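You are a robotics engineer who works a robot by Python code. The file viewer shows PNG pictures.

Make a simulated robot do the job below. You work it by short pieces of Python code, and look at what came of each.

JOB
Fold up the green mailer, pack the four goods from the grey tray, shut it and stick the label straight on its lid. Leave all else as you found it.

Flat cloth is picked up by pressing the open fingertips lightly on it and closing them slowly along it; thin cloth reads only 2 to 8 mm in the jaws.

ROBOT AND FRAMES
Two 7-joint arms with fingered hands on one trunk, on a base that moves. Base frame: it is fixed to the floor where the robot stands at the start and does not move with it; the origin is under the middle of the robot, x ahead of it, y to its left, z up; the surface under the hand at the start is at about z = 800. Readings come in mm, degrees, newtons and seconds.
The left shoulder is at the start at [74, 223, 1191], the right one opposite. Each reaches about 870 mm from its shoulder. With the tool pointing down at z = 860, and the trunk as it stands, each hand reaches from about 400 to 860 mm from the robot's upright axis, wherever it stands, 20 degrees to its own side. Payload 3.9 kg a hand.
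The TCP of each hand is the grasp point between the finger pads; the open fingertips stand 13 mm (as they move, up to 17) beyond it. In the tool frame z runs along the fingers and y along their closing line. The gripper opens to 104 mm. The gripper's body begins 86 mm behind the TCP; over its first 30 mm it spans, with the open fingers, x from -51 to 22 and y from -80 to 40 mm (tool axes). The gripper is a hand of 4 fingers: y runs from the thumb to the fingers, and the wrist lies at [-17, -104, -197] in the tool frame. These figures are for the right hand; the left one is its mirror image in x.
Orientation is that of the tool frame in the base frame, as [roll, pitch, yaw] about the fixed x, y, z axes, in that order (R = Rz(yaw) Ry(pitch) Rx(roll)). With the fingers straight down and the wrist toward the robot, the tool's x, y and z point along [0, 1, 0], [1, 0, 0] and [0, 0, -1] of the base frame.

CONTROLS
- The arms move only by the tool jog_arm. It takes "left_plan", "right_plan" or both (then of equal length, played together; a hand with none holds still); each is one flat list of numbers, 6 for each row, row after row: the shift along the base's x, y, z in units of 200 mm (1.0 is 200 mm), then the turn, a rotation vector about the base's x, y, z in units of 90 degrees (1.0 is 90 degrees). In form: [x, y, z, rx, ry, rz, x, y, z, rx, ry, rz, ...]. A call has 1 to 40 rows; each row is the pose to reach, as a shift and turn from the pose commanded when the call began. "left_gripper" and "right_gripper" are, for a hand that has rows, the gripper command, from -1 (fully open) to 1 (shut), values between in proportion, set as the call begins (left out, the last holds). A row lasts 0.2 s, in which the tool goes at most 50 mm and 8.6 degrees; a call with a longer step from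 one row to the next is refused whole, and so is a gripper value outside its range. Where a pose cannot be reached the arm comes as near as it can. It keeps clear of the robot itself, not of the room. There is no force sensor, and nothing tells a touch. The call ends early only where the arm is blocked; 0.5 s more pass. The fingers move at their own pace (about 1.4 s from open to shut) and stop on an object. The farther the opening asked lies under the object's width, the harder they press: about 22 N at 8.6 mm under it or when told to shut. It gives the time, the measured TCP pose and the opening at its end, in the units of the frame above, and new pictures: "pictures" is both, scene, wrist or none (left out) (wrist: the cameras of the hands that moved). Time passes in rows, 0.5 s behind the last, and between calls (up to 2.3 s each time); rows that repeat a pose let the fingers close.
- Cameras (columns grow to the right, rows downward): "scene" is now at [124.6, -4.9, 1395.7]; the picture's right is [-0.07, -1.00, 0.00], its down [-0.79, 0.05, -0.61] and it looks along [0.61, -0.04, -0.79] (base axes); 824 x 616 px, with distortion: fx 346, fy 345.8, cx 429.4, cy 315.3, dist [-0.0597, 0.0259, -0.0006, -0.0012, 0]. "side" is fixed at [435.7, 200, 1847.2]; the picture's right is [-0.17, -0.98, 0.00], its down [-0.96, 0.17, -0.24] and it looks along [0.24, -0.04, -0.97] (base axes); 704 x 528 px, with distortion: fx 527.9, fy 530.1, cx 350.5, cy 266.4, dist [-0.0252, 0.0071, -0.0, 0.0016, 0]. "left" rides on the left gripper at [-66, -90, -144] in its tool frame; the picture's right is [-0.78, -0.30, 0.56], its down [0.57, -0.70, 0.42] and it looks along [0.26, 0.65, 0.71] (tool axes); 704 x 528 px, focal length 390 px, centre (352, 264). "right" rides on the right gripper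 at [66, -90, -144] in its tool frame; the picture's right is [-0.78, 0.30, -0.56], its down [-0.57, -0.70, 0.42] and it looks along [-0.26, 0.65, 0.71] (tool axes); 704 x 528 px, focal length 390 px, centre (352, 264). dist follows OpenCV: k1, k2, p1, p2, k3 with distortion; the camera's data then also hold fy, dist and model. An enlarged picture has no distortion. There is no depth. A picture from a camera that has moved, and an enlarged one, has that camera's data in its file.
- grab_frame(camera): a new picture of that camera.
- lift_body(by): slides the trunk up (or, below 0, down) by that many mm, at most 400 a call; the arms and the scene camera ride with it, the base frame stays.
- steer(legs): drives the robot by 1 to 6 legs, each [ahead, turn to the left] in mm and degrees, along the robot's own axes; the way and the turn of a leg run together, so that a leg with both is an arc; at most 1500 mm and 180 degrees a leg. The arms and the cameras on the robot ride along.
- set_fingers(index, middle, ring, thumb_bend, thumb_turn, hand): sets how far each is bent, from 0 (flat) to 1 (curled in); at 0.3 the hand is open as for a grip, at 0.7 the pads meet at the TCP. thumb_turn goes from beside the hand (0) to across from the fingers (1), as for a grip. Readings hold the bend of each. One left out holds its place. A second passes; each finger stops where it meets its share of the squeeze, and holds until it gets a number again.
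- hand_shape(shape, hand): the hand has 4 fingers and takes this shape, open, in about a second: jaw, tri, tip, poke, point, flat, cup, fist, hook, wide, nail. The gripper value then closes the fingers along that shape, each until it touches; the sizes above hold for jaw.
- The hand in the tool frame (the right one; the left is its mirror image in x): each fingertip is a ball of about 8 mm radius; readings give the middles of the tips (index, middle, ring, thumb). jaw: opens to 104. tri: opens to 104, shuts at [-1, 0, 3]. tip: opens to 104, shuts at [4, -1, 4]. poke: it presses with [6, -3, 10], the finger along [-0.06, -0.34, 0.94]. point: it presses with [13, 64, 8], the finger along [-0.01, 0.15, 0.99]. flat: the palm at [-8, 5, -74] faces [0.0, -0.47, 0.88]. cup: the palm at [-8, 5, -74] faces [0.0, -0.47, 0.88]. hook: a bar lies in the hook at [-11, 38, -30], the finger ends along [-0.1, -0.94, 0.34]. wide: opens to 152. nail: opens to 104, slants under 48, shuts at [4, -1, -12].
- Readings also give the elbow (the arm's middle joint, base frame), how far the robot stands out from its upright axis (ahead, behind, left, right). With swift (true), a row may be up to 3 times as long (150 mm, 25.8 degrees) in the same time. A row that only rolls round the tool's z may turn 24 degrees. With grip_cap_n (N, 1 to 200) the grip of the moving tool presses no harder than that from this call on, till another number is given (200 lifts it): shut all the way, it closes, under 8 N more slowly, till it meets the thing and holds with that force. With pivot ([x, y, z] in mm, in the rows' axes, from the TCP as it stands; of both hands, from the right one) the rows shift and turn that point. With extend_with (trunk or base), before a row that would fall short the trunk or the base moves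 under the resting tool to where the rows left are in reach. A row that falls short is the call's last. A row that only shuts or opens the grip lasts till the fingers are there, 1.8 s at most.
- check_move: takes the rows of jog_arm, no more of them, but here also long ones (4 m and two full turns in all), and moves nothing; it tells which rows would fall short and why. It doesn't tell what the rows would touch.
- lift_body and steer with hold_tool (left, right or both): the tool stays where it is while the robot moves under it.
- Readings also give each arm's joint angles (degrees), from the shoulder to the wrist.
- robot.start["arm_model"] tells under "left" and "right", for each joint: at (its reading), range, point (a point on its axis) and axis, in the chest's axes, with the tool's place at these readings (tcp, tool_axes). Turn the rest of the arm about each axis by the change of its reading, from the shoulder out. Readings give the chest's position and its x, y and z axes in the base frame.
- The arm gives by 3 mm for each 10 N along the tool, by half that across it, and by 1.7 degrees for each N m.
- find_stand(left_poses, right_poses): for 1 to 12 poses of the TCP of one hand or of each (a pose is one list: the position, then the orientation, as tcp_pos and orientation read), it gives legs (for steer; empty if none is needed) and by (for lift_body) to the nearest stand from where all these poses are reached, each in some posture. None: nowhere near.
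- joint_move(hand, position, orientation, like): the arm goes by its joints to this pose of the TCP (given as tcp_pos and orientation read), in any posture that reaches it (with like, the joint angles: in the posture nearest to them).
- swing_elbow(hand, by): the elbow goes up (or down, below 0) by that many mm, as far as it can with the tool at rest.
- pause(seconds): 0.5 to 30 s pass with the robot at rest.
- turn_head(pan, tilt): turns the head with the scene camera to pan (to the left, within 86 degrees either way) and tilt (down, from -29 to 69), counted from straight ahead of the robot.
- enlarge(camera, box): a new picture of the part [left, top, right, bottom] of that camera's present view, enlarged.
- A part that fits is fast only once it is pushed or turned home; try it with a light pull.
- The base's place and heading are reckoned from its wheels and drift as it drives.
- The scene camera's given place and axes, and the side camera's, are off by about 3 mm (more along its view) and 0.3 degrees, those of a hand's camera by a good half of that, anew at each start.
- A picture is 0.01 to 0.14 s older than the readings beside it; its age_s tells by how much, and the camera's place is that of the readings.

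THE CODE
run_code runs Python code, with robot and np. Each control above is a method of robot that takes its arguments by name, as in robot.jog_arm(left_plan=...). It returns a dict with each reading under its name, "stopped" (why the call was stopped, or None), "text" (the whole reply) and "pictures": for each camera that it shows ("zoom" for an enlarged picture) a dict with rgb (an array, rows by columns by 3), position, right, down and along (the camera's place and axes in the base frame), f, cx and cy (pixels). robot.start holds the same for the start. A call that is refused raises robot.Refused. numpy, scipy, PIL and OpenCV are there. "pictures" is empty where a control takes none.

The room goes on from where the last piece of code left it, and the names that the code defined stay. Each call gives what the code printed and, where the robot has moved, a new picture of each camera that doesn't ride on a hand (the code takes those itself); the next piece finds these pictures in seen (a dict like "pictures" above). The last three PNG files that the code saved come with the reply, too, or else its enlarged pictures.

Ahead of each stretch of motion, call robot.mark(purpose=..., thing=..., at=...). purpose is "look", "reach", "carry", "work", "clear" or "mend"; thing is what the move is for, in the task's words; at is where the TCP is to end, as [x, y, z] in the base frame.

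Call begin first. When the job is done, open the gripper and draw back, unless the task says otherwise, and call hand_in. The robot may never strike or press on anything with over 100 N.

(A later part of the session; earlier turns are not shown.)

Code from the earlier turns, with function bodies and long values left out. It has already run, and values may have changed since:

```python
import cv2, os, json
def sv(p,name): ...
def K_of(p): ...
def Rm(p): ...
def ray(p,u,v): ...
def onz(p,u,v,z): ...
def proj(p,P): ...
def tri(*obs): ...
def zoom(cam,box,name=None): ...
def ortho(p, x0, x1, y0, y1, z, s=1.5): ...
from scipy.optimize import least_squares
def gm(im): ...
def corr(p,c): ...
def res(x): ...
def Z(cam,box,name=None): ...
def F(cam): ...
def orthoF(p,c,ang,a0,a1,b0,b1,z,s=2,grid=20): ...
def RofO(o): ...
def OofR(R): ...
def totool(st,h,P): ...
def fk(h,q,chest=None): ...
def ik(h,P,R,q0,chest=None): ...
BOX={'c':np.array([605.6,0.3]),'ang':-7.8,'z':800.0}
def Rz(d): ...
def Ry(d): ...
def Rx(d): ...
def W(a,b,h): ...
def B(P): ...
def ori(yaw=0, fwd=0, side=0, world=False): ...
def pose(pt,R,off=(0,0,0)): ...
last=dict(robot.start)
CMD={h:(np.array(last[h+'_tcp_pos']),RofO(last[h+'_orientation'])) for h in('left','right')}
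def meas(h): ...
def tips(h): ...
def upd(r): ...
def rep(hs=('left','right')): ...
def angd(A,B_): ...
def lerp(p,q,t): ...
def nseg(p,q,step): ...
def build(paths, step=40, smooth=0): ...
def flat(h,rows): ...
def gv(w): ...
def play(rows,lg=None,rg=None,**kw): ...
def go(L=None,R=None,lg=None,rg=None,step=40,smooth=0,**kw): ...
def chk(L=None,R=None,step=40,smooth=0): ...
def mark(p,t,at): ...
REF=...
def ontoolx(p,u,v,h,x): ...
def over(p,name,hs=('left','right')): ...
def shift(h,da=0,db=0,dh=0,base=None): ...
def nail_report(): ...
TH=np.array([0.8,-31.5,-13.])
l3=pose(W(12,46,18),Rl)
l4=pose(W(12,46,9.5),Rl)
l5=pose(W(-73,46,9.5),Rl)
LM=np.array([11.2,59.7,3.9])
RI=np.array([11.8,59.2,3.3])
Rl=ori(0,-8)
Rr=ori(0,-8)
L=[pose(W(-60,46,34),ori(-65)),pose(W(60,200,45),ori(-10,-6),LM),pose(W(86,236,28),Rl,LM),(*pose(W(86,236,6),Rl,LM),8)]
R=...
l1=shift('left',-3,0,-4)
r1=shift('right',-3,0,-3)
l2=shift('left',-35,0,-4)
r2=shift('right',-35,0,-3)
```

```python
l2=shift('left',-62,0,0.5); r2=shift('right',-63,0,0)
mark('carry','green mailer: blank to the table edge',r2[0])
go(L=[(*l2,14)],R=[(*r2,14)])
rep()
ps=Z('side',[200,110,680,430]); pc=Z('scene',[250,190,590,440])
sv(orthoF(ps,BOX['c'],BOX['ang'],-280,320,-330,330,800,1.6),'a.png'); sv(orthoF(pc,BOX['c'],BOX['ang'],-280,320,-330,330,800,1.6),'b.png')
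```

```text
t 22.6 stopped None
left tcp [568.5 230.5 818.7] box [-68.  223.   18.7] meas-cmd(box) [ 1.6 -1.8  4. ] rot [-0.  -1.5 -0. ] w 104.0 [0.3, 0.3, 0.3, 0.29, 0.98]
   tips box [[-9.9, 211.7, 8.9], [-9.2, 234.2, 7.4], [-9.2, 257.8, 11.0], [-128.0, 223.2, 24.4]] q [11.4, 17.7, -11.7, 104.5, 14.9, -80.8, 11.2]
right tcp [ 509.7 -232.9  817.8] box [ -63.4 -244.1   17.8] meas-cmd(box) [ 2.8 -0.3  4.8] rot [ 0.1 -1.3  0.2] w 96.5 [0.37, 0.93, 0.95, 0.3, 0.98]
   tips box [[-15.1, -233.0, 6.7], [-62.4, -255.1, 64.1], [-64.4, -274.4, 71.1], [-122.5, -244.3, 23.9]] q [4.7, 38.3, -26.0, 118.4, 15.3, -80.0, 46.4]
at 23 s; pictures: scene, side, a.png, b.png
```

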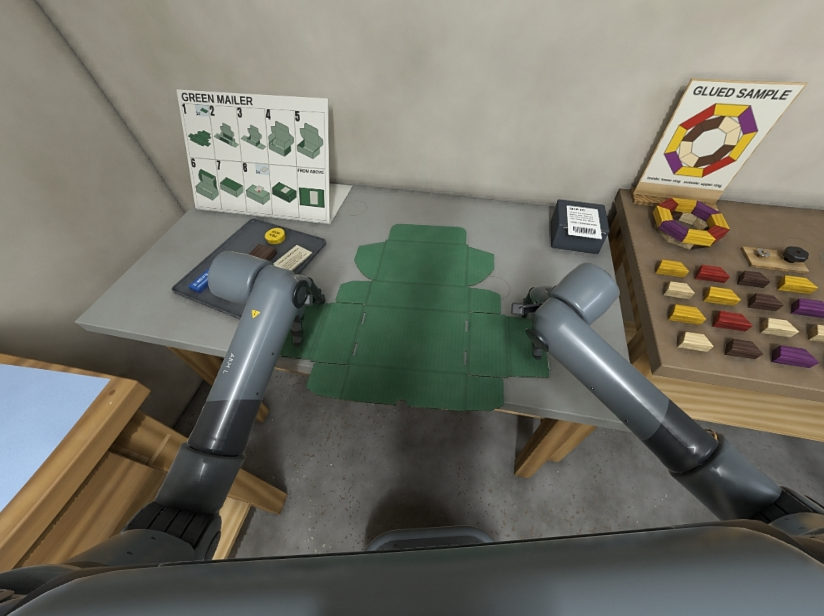

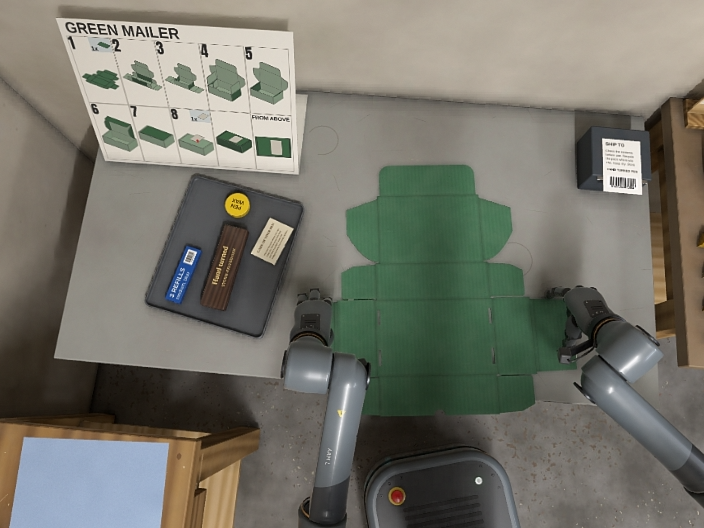

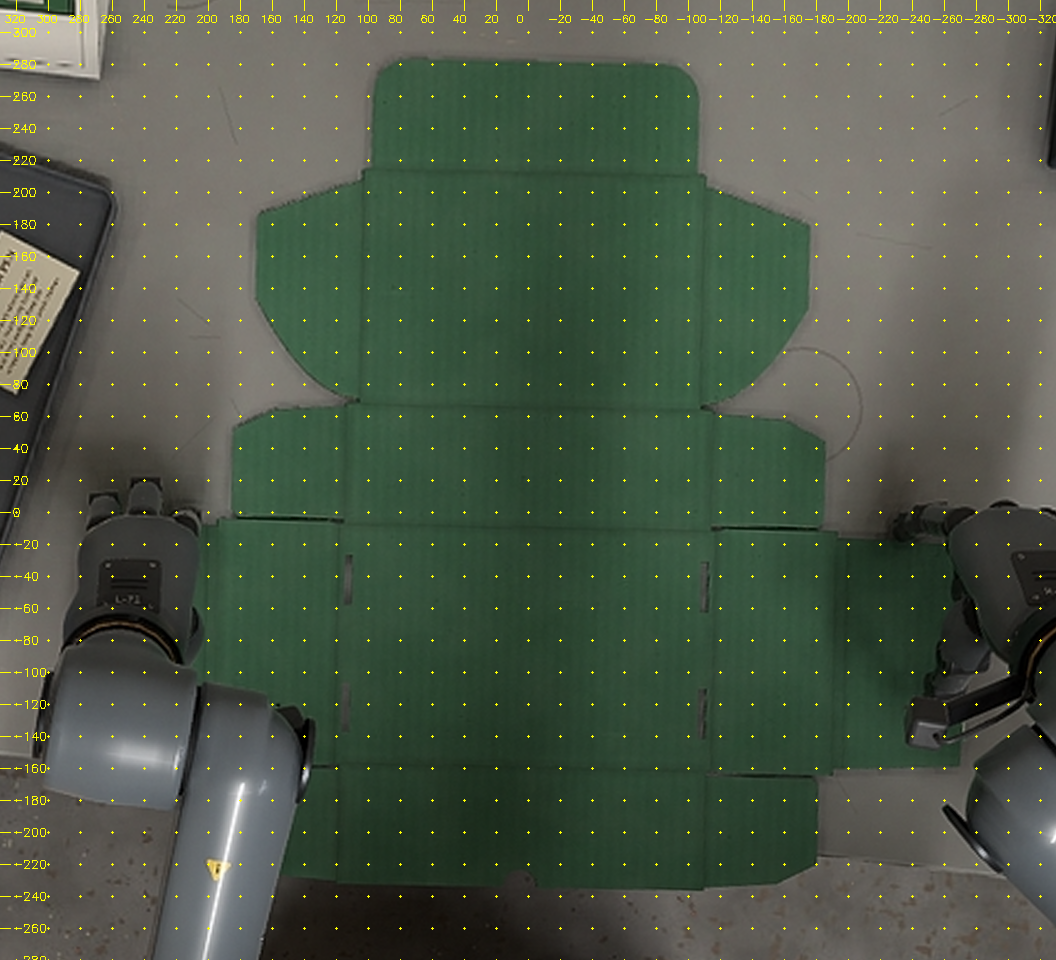

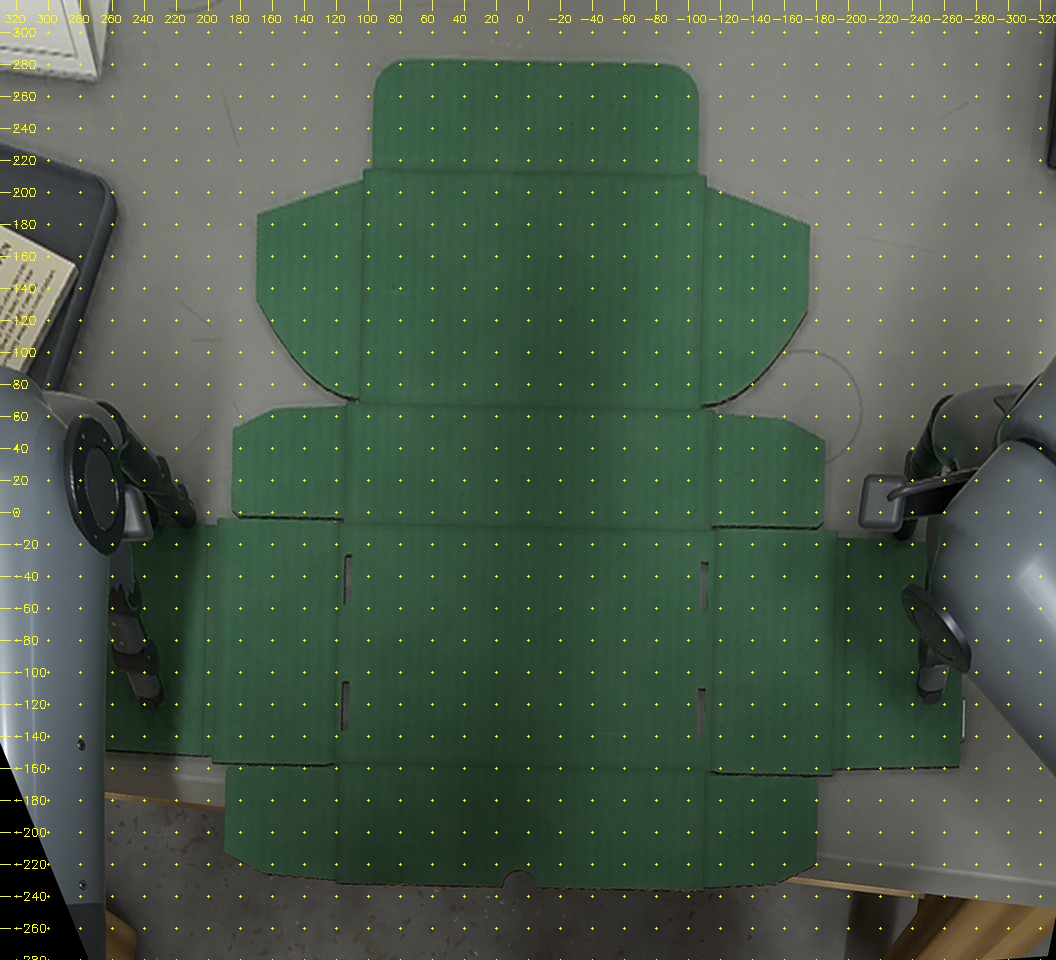

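```python
BOX0=dict(BOX)
BOX={'c':W(-83.8,1.9,0)[:2],'ang':-8.96,'z':800.0}
Rl=ori(-70)
L=[shift('left',5,-10,25),pose(W(15,80,45),ori(-55,-2)),pose(W(10,50,24),Rl),(*pose(W(10,50,9.5),Rl),7),pose(W(10,50,9.5),Rl)]
Rr=ori(20,35)
R=[shift('right',3,10,25),pose(W(-160,-100,40),ori(14,22),TH),pose(W(-172,-72,12),Rr,TH),(*pose(W(-168,-70,-18),Rr,TH),15),(*pose(W(-136,-70,-17),Rr,TH),16)]
chk(L=L,R=R)
mark('reach','green mailer: floor panel and front wall',R[-1][0])
go(L=L,R=R,rg=gv(45))
rep(); sv(F('right'),'a.png')
```

```text
17 rows: every row is in reach
left fingertips at the last pose, as now bent (base frame): [[540.0, 0.0, 806.0], [563.0, 3.0, 805.0], [586.0, 9.0, 808.0], [529.0, 119.0, 808.0]]
right fingertips at the last pose, as now bent (base frame): [[452.0, -11.0, 816.0], [385.0, -46.0, 827.0], [382.0, -66.0, 832.0], [365.0, -39.0, 756.0]]
t 26.6 stopped None
left tcp [540.3  59.8 813.8] box [10.1 48.4 13.8] meas-cmd(box) [ 0.1 -1.6  4.3] rot [-1.  -0.5 -0.2] w 104.0 [0.3, 0.29, 0.3, 0.3, 0.98]
   tips box [[19.2, -10.8, 11.8], [41.8, -5.4, 10.6], [62.8, 4.3, 14.0], [-10.1, 105.2, 11.5]] q [22.3, 18.4, -22.7, 98.0, 53.8, -82.1, -43.9]
right tcp [411.5 -29.6 791.9] box [-103.3  -60.    -8.1] meas-cmd(box) [ 1.2 -0.6  1.5] rot [ 0.1 -0.2  0.1] w 45.6 [0.62, 0.93, 0.95, 0.4, 1.0]
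   tips box [[-90.7, -45.2, 19.0], [-126.4, -80.5, 26.4], [-127.3, -100.9, 30.9], [-135.0, -69.3, -15.5]] q [-10.6, 34.4, -58.2, 111.6, -69.3, -46.3, 91.5]
at 27 s; pictures: scene, side, a.png
```

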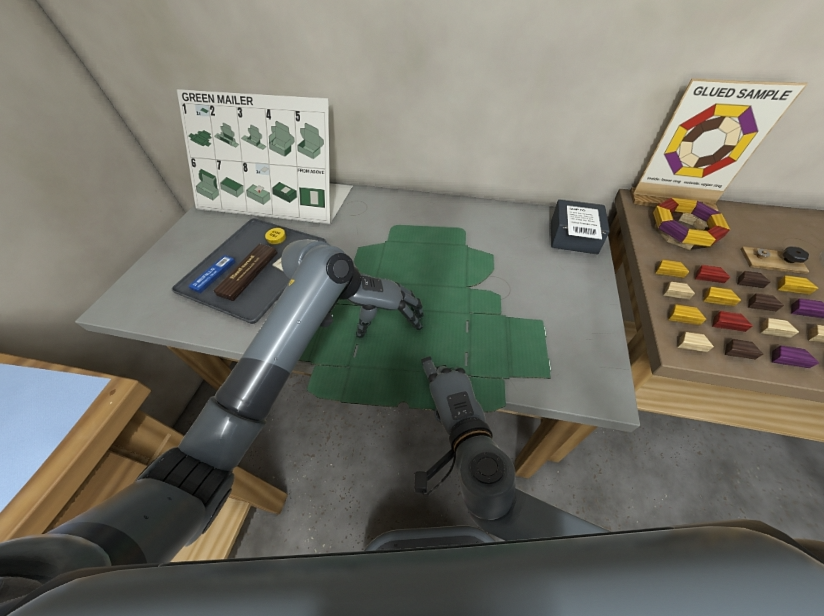

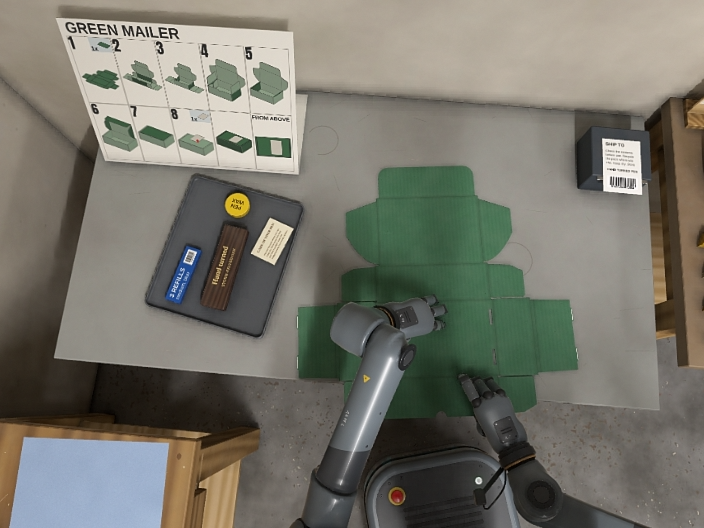

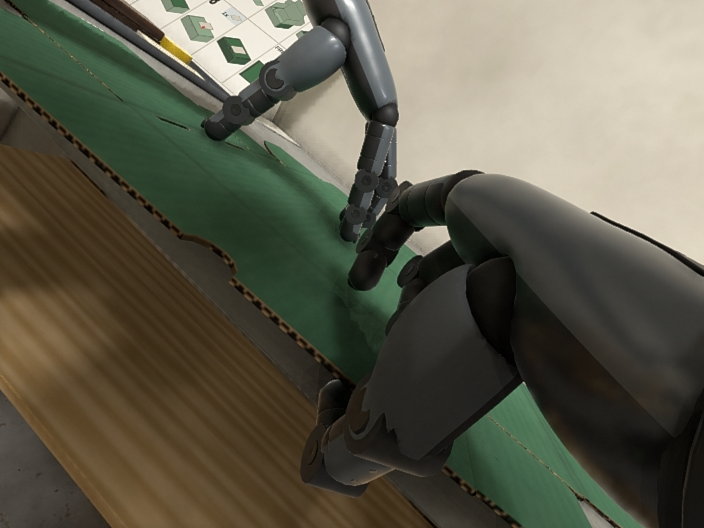

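```python
def frontarc(th,rho=58,r=12,b=-70):
    t=np.radians(th); return W(-75-rho*np.cos(t)-r*np.sin(t),b,rho*np.sin(t)-r*np.cos(t)-1.5)
R=[pose(frontarc(th),ori(20-15*min(1,max(th,0)/90),35-25*min(1,max(th,0)/90)),TH) for th in (8,22,36,50,64,78,92,104,115)]
mark('work','green mailer: fold the front wall',R[-1][0])
go(R=R)
rep(); sv(F('right'),'a.png'); sv(F('left'),'b.png')
```

```text
t 28.9 stopped None
left tcp [541.4  57.9 814.2] box [11.4 46.7 14.2] meas-cmd(box) [ 1.4 -3.3  4.7] rot [-1.  -0.6  0.2] w 96.7 [0.3, 0.3, 0.3, 0.36, 0.97]
   tips box [[21.0, -12.5, 12.1], [43.0, -5.7, 11.1], [64.4, 3.0, 14.5], [-11.3, 101.8, 11.9]] q [22.4, 18.3, -22.7, 98.0, 53.6, -81.9, -43.6]
right tcp [484.3 -52.7 849.5] box [-27.7 -71.4  49.5] meas-cmd(box) [ 0.4 -3.6  0.7] rot [ 0.2 -0.1  0.2] w 44.3 [0.62, 0.93, 0.95, 0.42, 1.0]
   tips box [[-1.9, -59.5, 66.9], [-38.1, -83.9, 92.9], [-41.5, -103.1, 100.3], [-60.0, -73.2, 56.7]] q [3.1, 15.4, -46.3, 118.3, -24.6, -80.1, 53.0]
at 29 s; pictures: scene, side, a.png, b.png
```

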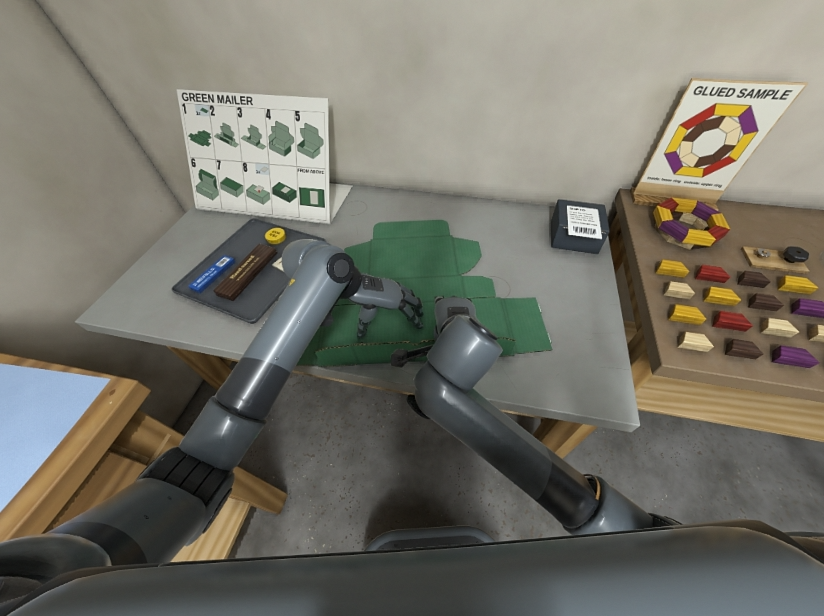

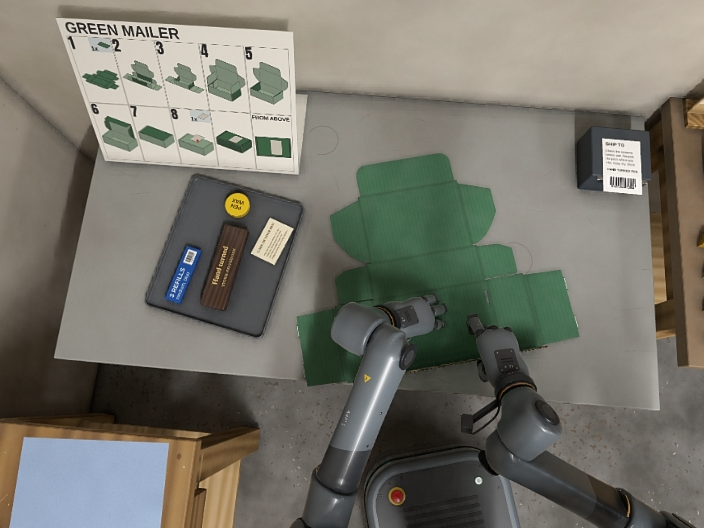

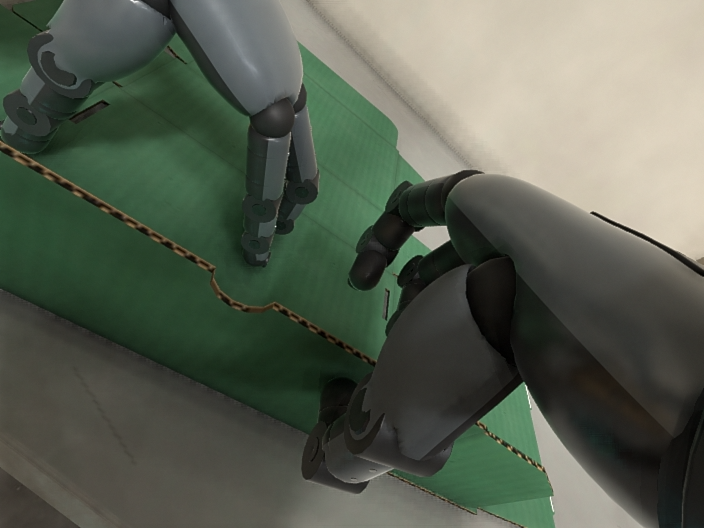

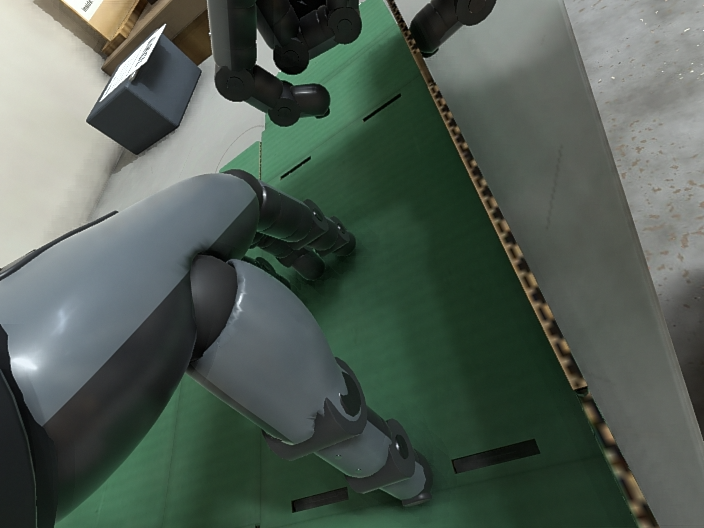

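```python
def both(a0=-200,a1=400,b0=-330,b1=330,s=1.5,z=None):
    global ps,pc
    cs=np.array([W(a,b,0) for a in(a0,a1) for b in(b0,b1)])
    out=[]
    for cam,(w,h) in (('side',(704,528)),('scene',(824,616))):
        uv=proj(REF[cam] if cam=='side' else F('scene'),cs); lo=np.clip(uv.min(0),0,[w,h]); hi=np.clip(uv.max(0),0,[w,h])
        out.append(Z(cam,[*lo,*hi]))
    ps,pc=out
    return [orthoF(p,BOX['c'],BOX['ang'],a0,a1,b0,b1,BOX['z'] if z is None else z,s) for p in out]
ims=both(); sv(ims[0],'a.png'); sv(ims[1],'b.png')
```

```text
at 29 s; pictures: a.png, b.png
```

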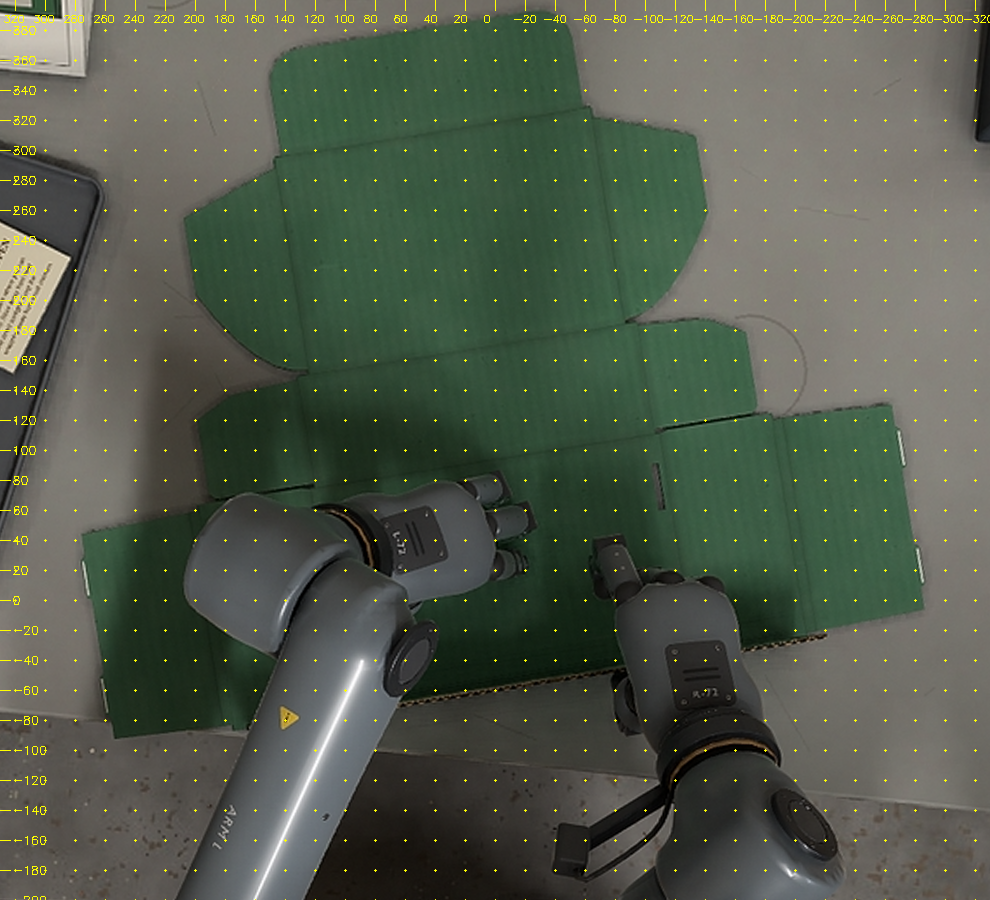

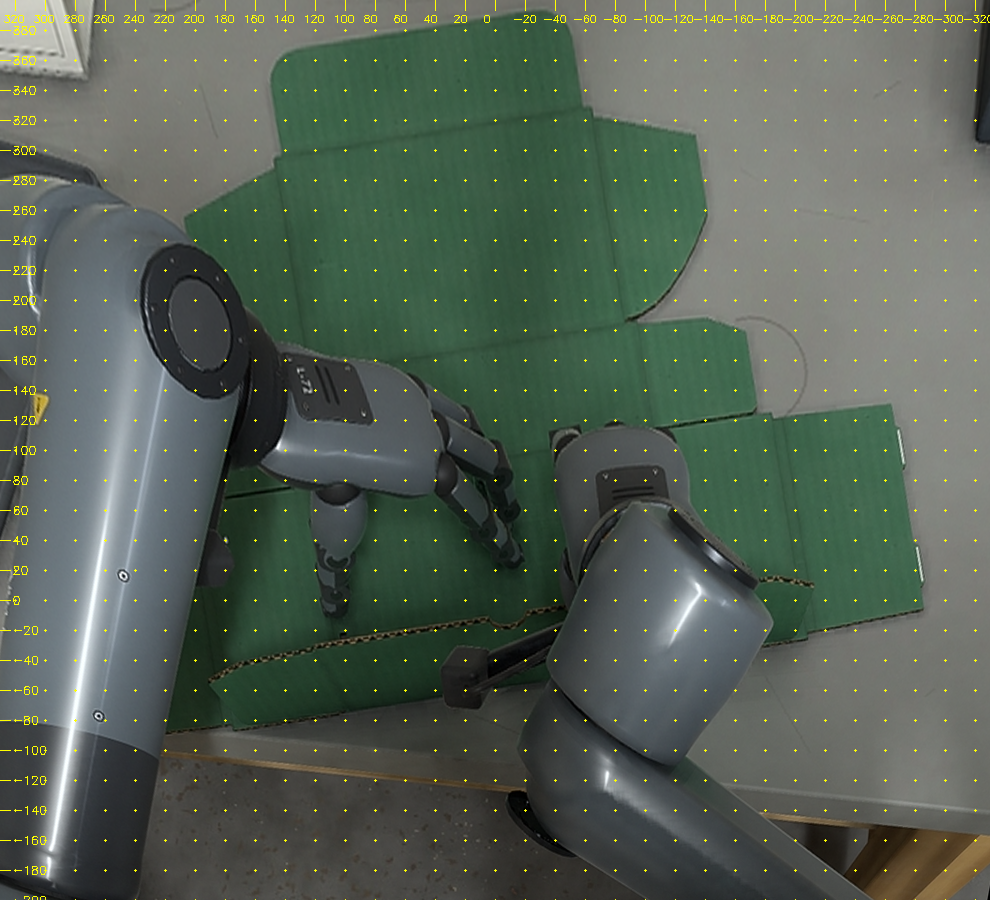

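```python
def mir(pl): return [(a,-b) for a,b in pl]
PAN={'base':(None,None,[(-75,-117),(-75,117),(75,117),(75,-117)]),
'front':('base',('a',-75,-1),[(-75,-114),(-150.5,-114),(-150.5,114),(-75,114)]),
'back':('base',('a',75,1),[(75,-114),(150,-114),(150,114),(75,114)]),
'lid':('back',('a',150,1),[(150,-106.5),(295.5,-106.5),(295.5,106.5),(150,106.5)]),
'tuck':('lid',('a',295.5,1),[(295.5,-101.5),(347,-101.5),(360,-95),(365,-83),(365,83),(360,95),(347,101.5),(295.5,101.5)])}
eF=[(-77.5,114),(-77.5,181.5),(-81,185),(-133,185),(-145,160),(-148.5,114)]
eB=[(-a,b) for a,b in eF]; wg=[(151,106.5),(156,128),(180,152),(212,172),(266,172),(288,106.5)]
for s,n in((1,'L'),(-1,'R')):
    m=(lambda p:p) if s>0 else mir
    PAN['eF'+n]=('front',('b',114*s,s),m(eF)); PAN['eB'+n]=('back',('b',114*s,s),m(eB)); PAN['w'+n]=('lid',('b',106.5*s,s),m(wg))
    PAN['o'+n]=('base',('b',117*s,s),m([(-76,117),(-76,193),(76,193),(76,117)]))
    PAN['s'+n]=('o'+n,('b',193*s,s),m([(-72,193),(-72,200),(72,200),(72,193)]))
    PAN['i'+n]=('s'+n,('b',200*s,s),m([(-72,200),(-69.5,273),(69.5,273),(72,200)]))
ANG={k:0. for k in PAN}
def pt(pan,a,b,ang=None,t=0):
    ang=ANG if ang is None else ang
    P=np.array([a,b,t],float)
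    while PAN[pan][0]:
        par,(ax,c,s),_=PAN[pan]
        if ax=='a': o=np.array([c,0,0]); P=o+Ry(-s*ang[pan])@(P-o)
        else: o=np.array([0,c,0]); P=o+Rx(s*ang[pan])@(P-o)
        pan=par
    return P
def WB(P,bx=None):
    bx=BOX if bx is None else bx
    Rt=Rz(bx['ang'])@Ry(-bx.get('pitch',0))@Rx(bx.get('roll',0))
    return np.r_[bx['c'],bx['z']]+Rt@np.array(P,float)
def draw(p,name=None,pans=None,col=(255,255,0)):
    im=p['rgb'].copy()
    for k in (pans or PAN):
        P=np.array([WB(pt(k,a,b)) for a,b in PAN[k][2]])
        if ((P-p['position'])@p['along']).min()<20: continue
        uv=proj(p,P)
        if np.abs(uv).max()<8000: cv2.polylines(im,[(uv*8).round().astype(np.int32)],True,col,1,cv2.LINE_AA,3)
    if name: sv(im,name)
    return im
def fit(obs,free,pose_free=('x','y','ang'),apply=True):
    # obs: (picture,u,v,panel,a,b) points, or (picture,u,v,panel,a,b,a2,b2) a pixel on that edge
    def unpack(x):
        bx=dict(BOX); bx['c']=BOX['c'].copy(); an=dict(ANG)
        for k,v in zip(pose_free,x):
            if k=='x': bx['c'][0]+=v
            elif k=='y': bx['c'][1]+=v
            else: bx[k]=bx.get(k,0)+v
        for k,v in zip(free,x[len(pose_free):]): an[k]=v
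        return bx,an
    def res(x):
        bx,an=unpack(x); r=[]
        for o in obs:
            o_,d=ray(o[0],o[1],o[2]); P=WB(pt(o[3],o[4],o[5],an),bx)
            if len(o)==6: r+=list(np.cross(P-o_,d))
            else:
                Q=WB(pt(o[3],o[6],o[7],an),bx); n=np.cross(Q-P,d); r.append((P-o_)@n/np.linalg.norm(n))
        return np.r_[r,(x-x0)*1e-3]
    x0=np.r_[np.zeros(len(pose_free)),[ANG[k] for k in free]]
    s=least_squares(res,x0); bx,an=unpack(s.x)
    print('fit',bx['c'].round(1),{k:round(bx[k],2) for k in bx if k!='c'},{k:round(an[k],1) for k in free},'rms',np.sqrt((s.fun**2).sum()/len(obs)).round(1))
    if apply: BOX.update(bx); ANG.update(an)
def opx(p,u,v,a1=400,b1=330,s=1.5): return (p,*proj(p,W(a1-v/s,b1-u/s,0))[0])
ob=[(*opx(ps,275,157),'lid',295.5,106.5),(*opx(ps,591,107),'lid',295.5,-106.5),(*opx(ps,83,534),'iL',69.5,273),(*opx(ps,114,738),'iL',-69.5,273),(*opx(ps,891,405),'iR',69.5,-273),(*opx(ps,923,609),'iR',-69.5,-273),
 (*opx(ps,450,697),'front',-150.5,-114,-150.5,114),(*opx(ps,600,670),'front',-150.5,-114,-150.5,114),(*opx(pc,400,633),'front',-150.5,-114,-150.5,114),(*opx(pc,550,608),'front',-150.5,-114,-150.5,114)]
ANG['front']=90; fit(ob,['front'])
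draw(pc,'a.png'); draw(F('left'),'b.png'); rep()
```

```text
fit [541.1   5.4] {'ang': np.float64(0.1), 'z': 800.0} {'front': np.float64(87.1)} rms 0.8
t 28.9 stopped None
left tcp [541.4  57.9 814.2] box [ 0.3 52.5 14.2] meas-cmd(box) [ 0.9 -3.5  4.7] rot [-1.  -0.6  0.2] w 96.7 [0.3, 0.3, 0.3, 0.36, 0.97]
   tips box [[0.5, -7.5, 12.1], [23.2, -4.3, 11.1], [45.8, 0.9, 14.5], [-13.5, 110.5, 11.9]] q [22.4, 18.3, -22.7, 98.0, 53.6, -81.9, -43.6]
right tcp [484.3 -52.7 849.5] box [-56.9 -58.   49.5] meas-cmd(box) [-0.2 -3.6  0.7] rot [ 0.2 -0.1  0.2] w 44.3 [0.62, 0.93, 0.95, 0.42, 1.0]
   tips box [[-29.6, -50.3, 66.9], [-69.1, -68.7, 92.9], [-75.5, -87.1, 100.3], [-89.0, -54.7, 56.7]] q [3.1, 15.4, -46.3, 118.3, -24.6, -80.1, 53.0]
at 29 s; pictures: a.png, b.png
```

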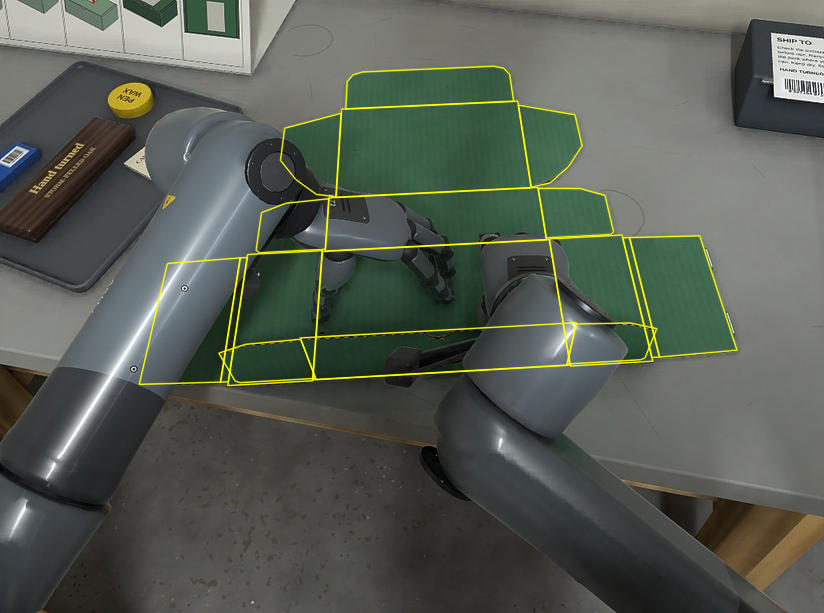

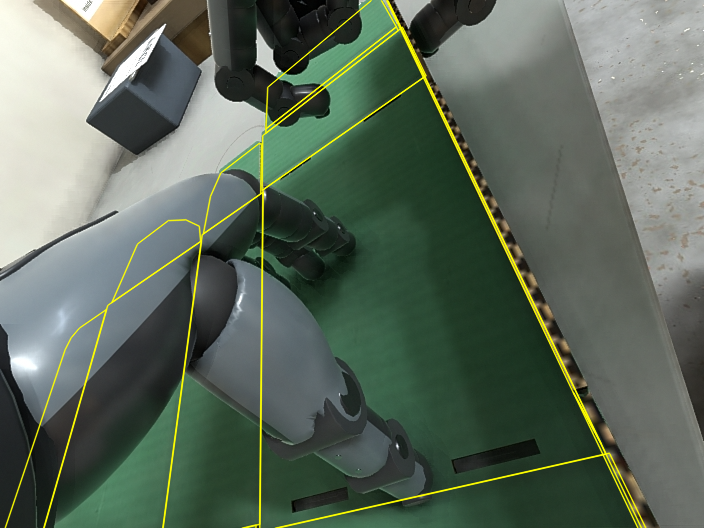

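```python
Rr=CMD['right'][1]
l1=shift('left',0,0,-4.5)
R=[CMD['right']]+[pose(frontarc(th,58,13,-52),Rr,TH) for th in (97,107,116)]
mark('work','green mailer: fold the front wall',R[-1][0])
go(L=[(*l1,5),l1,l1,l1],R=R)
rep(); ims=both(); draw(pc,'a.png'); pl=F('left'); draw(pl,'b.png',['base','front','oR','iR'])
```

```text
t 30.3 stopped None
left tcp [540.7  59.  812.6] box [-0.4 53.6 12.6] meas-cmd(box) [ 0.2 -2.4  7.6] rot [-1.5 -1.   0. ] w 96.0 [0.3, 0.3, 0.3, 0.36, 0.97]
   tips box [[-0.3, -6.4, 11.1], [22.4, -3.2, 10.2], [45.0, 2.0, 13.7], [-12.4, 113.8, 10.2]] q [22.2, 18.3, -22.5, 97.8, 53.9, -81.3, -44.3]
right tcp [514.  -51.9 852. ] box [-27.2 -57.3  52. ] meas-cmd(box) [ 0.9 -2.1  3. ] rot [-0.  -0.2  0.1] w 45.0 [0.62, 0.93, 0.95, 0.41, 1.0]
   tips box [[0.1, -49.6, 69.4], [-39.5, -67.8, 95.5], [-46.0, -86.2, 102.9], [-60.0, -53.7, 59.3]] q [7.1, 13.8, -43.7, 113.8, -21.8, -79.1, 51.9]
at 31 s; pictures: scene, side, a.png, b.png
```

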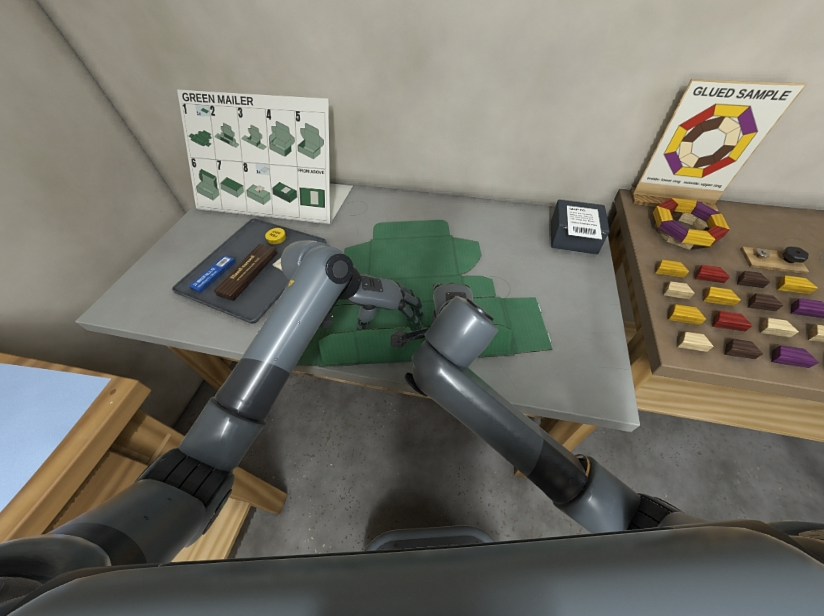

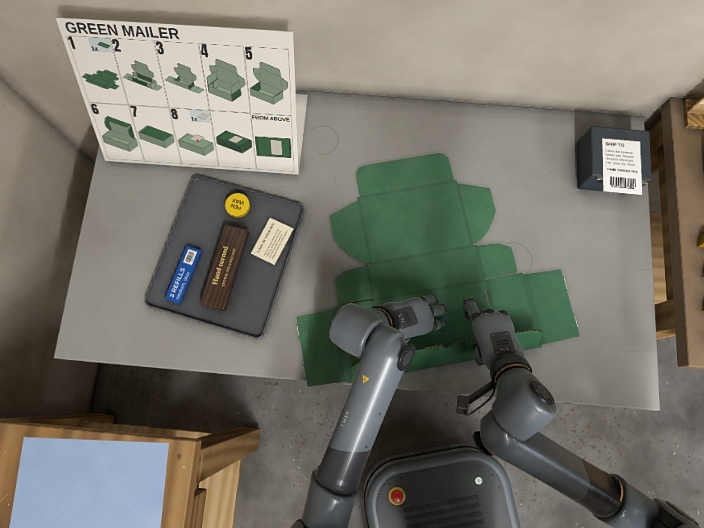

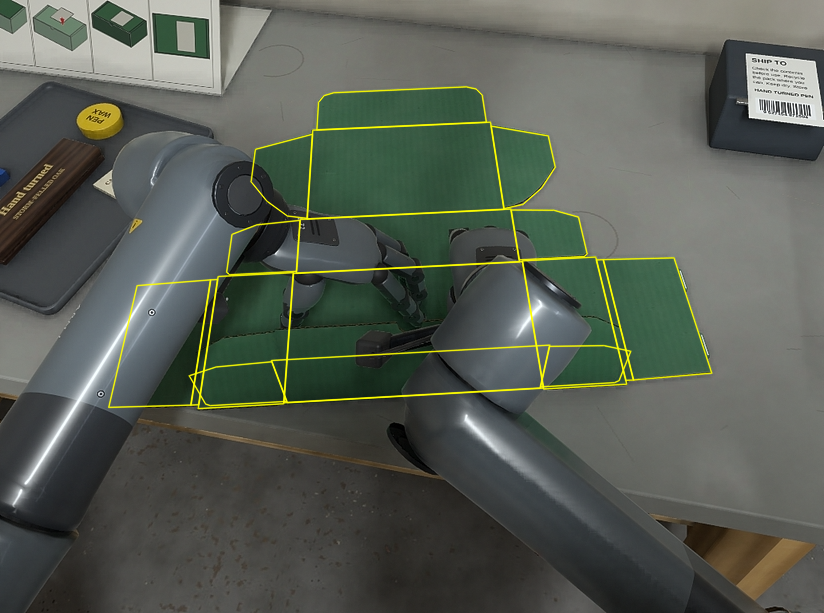

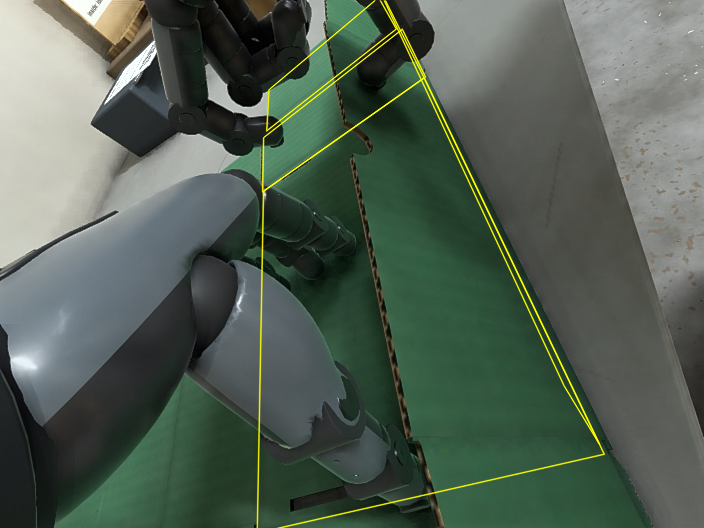

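```python
ob=[(pl,378,290,'front',-150.5,-114,-150.5,114),(pl,404,420,'front',-150.5,-114,-150.5,114)]
fit(ob,['front'],())
r1=shift('right',-38,0,0)
mark('clear','green mailer: front wall',r1[0])
go(R=[(*r1,20)])
pl=F('left'); draw(pl,'b.png',['base','front','oR','iR']); rep(['right'])
```

```text
fit [541.1   5.4] {'ang': np.float64(0.1), 'z': 800.0} {'front': np.float64(114.5)} rms 0.0
t 32.7 stopped None
right tcp [476.5 -52.1 850.8] box [-64.7 -57.4  50.8] meas-cmd(box) [ 1.4 -2.3  1.8] rot [ 0.1 -0.3 -0. ] w 45.8 [0.62, 0.93, 0.95, 0.4, 1.0]
   tips box [[-37.4, -49.8, 68.3], [-77.1, -67.9, 94.2], [-83.6, -86.3, 101.6], [-98.6, -55.0, 57.9]] q [2.2, 15.9, -47.0, 119.4, -25.4, -80.4, 53.4]
at 33 s; pictures: scene, side, b.png
```

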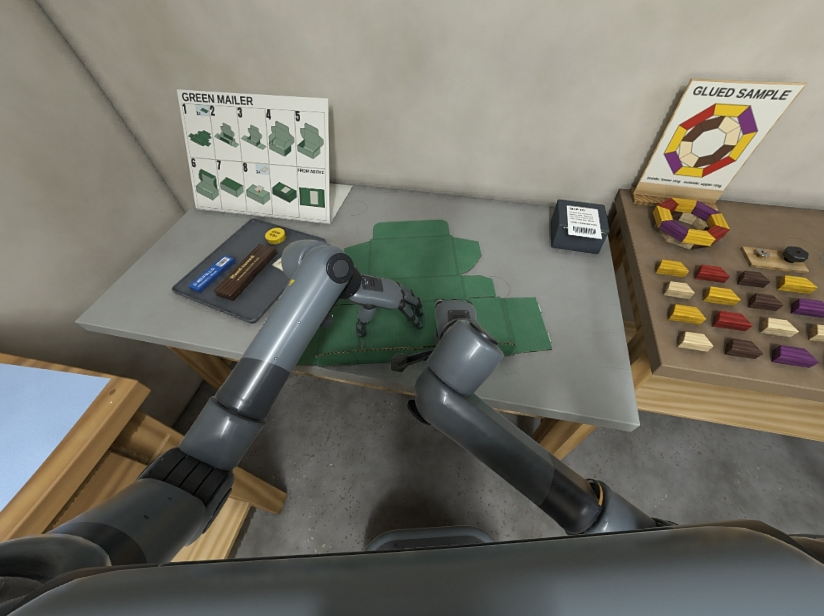

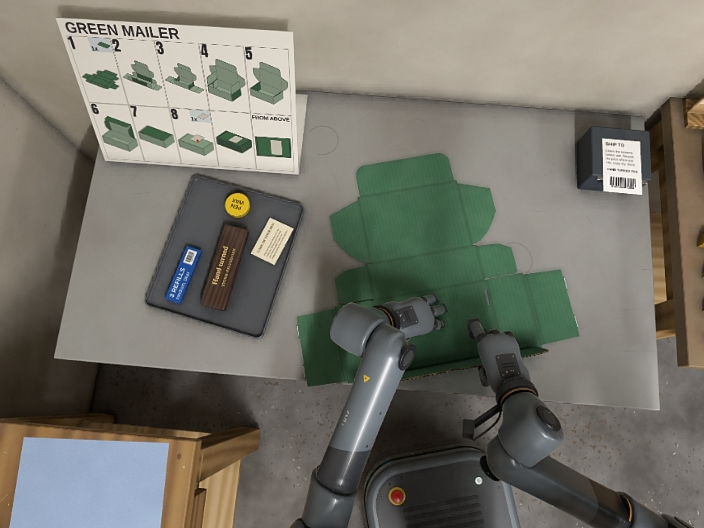

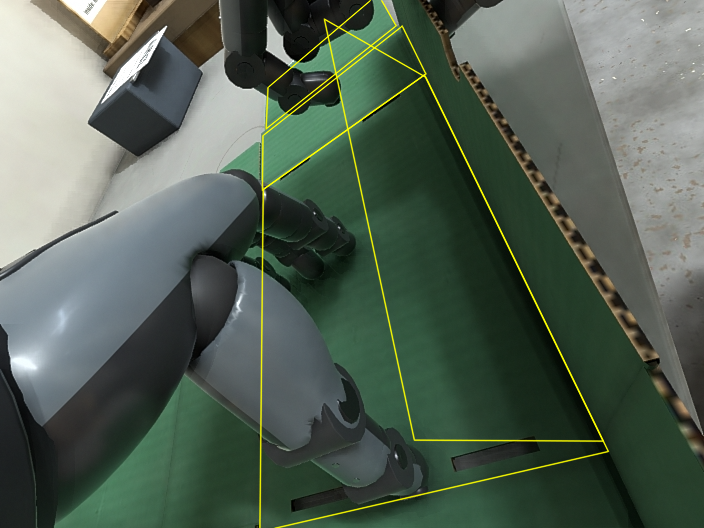

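```python
fit([(pl,545,205,'front',-150.5,-114,-150.5,114),(pl,645,360,'front',-150.5,-114,-150.5,114)],['front'],())
Z('left',[390,0,520,100],'a.png'); Z('right',[260,300,420,460],'b.png')
```

```text
fit [541.1   5.4] {'ang': np.float64(0.1), 'z': 800.0} {'front': np.float64(78.4)} rms 0.3
at 35 s; pictures: a.png, b.png
```

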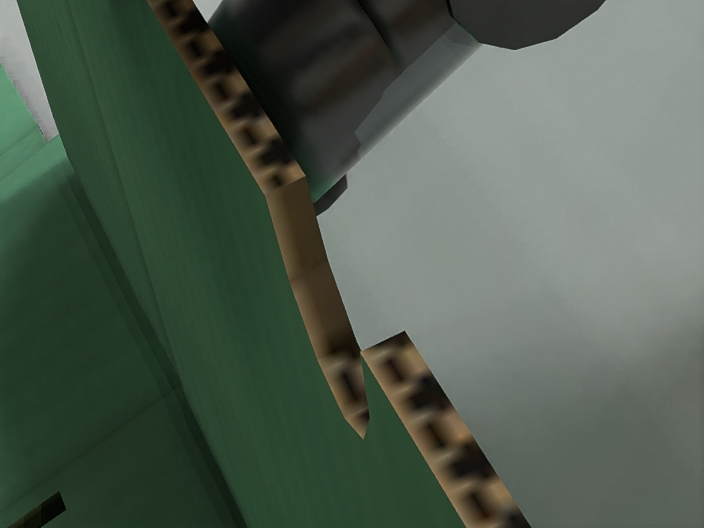

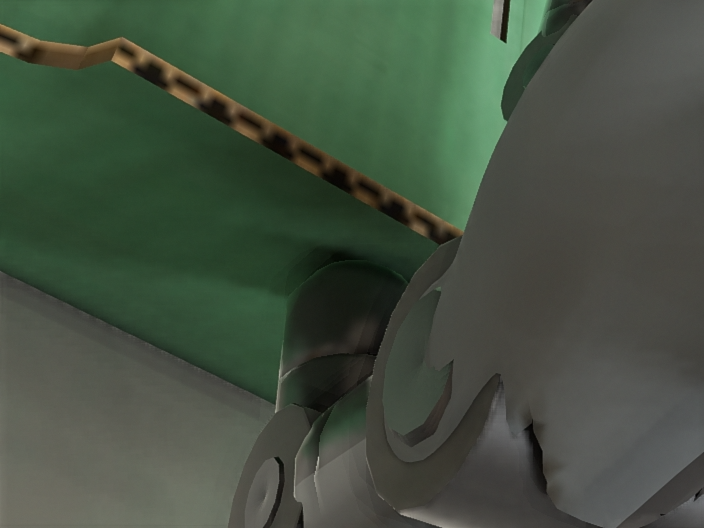

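```python
r1=pose(frontarc(50,56,13,-52),CMD['right'][1],TH)
mark('clear','green mailer: front wall',r1[0])
go(R=[(*r1,16)])
pl=F('left'); pr=F('right'); draw(pl,'a.png',['base','front']); draw(pr,'b.png',['base','front']); rep(['right'])
```

```text
t 36.4 stopped None
right tcp [457.5 -51.2 826.7] box [-83.7 -56.5  26.7] meas-cmd(box) [ 4.1 -1.3  1. ] rot [ 0.1 -0.3 -0. ] w 44.8 [0.62, 0.93, 0.95, 0.41, 1.0]
   tips box [[-56.4, -48.9, 44.2], [-96.1, -67.0, 70.1], [-102.6, -85.4, 77.5], [-116.4, -53.3, 33.7]] q [-1.8, 17.4, -49.3, 119.2, -28.7, -77.2, 56.2]
at 37 s; pictures: scene, side, a.png, b.png
```

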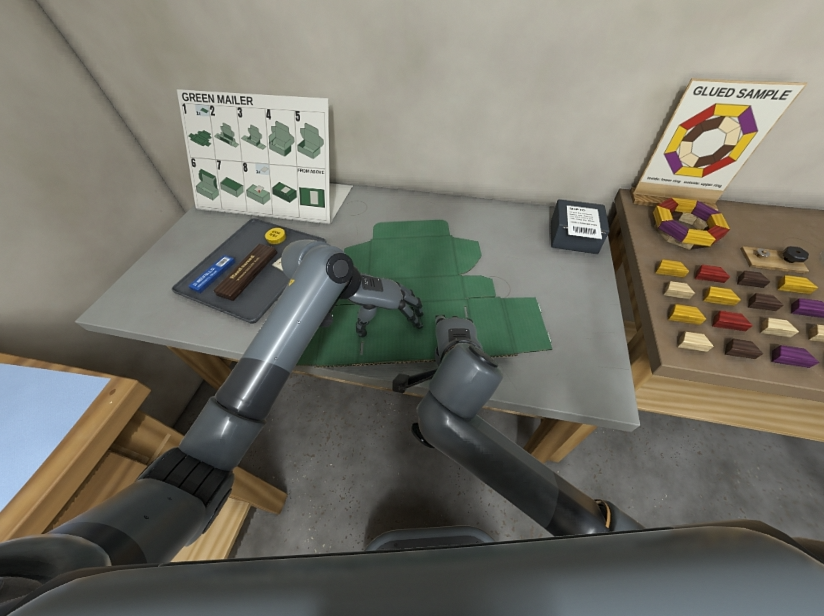

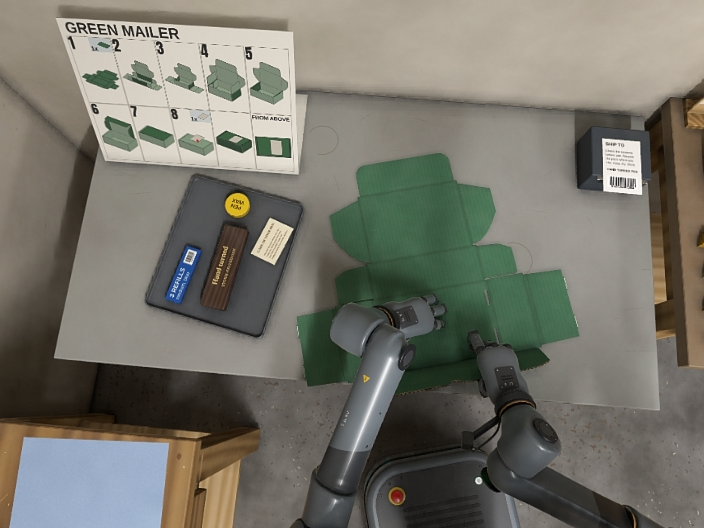

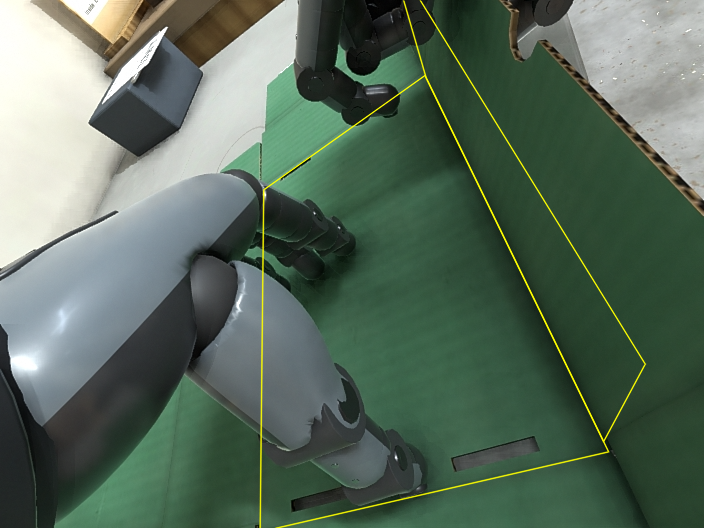

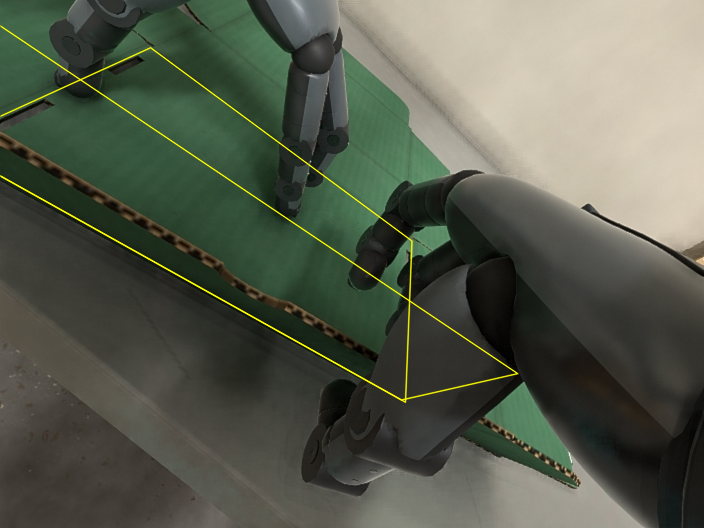

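```python
fit([(pl,590,92,'front',-150.5,-114,-150.5,114),(pl,695,207,'front',-150.5,-114,-150.5,114),(pr,100,196,'front',-150.5,-114,-150.5,114),(pr,330,323,'front',-150.5,-114,-150.5,114)],['front'],())
Z('left',[480,0,610,100],'a.png'); Z('right',[260,300,420,460],'b.png')
T=B(tips('right'))[3]; th=np.radians(ANG['front']); print('thumb centre off the inner face',-(T[0]+75)*np.sin(th)-T[2]*np.cos(th))
```

```text
fit [541.1   5.4] {'ang': np.float64(0.1), 'z': 800.0} {'front': np.float64(59.3)} rms 0.8
thumb centre off the inner face 18.39685712423464
at 39 s; pictures: a.png, b.png
```

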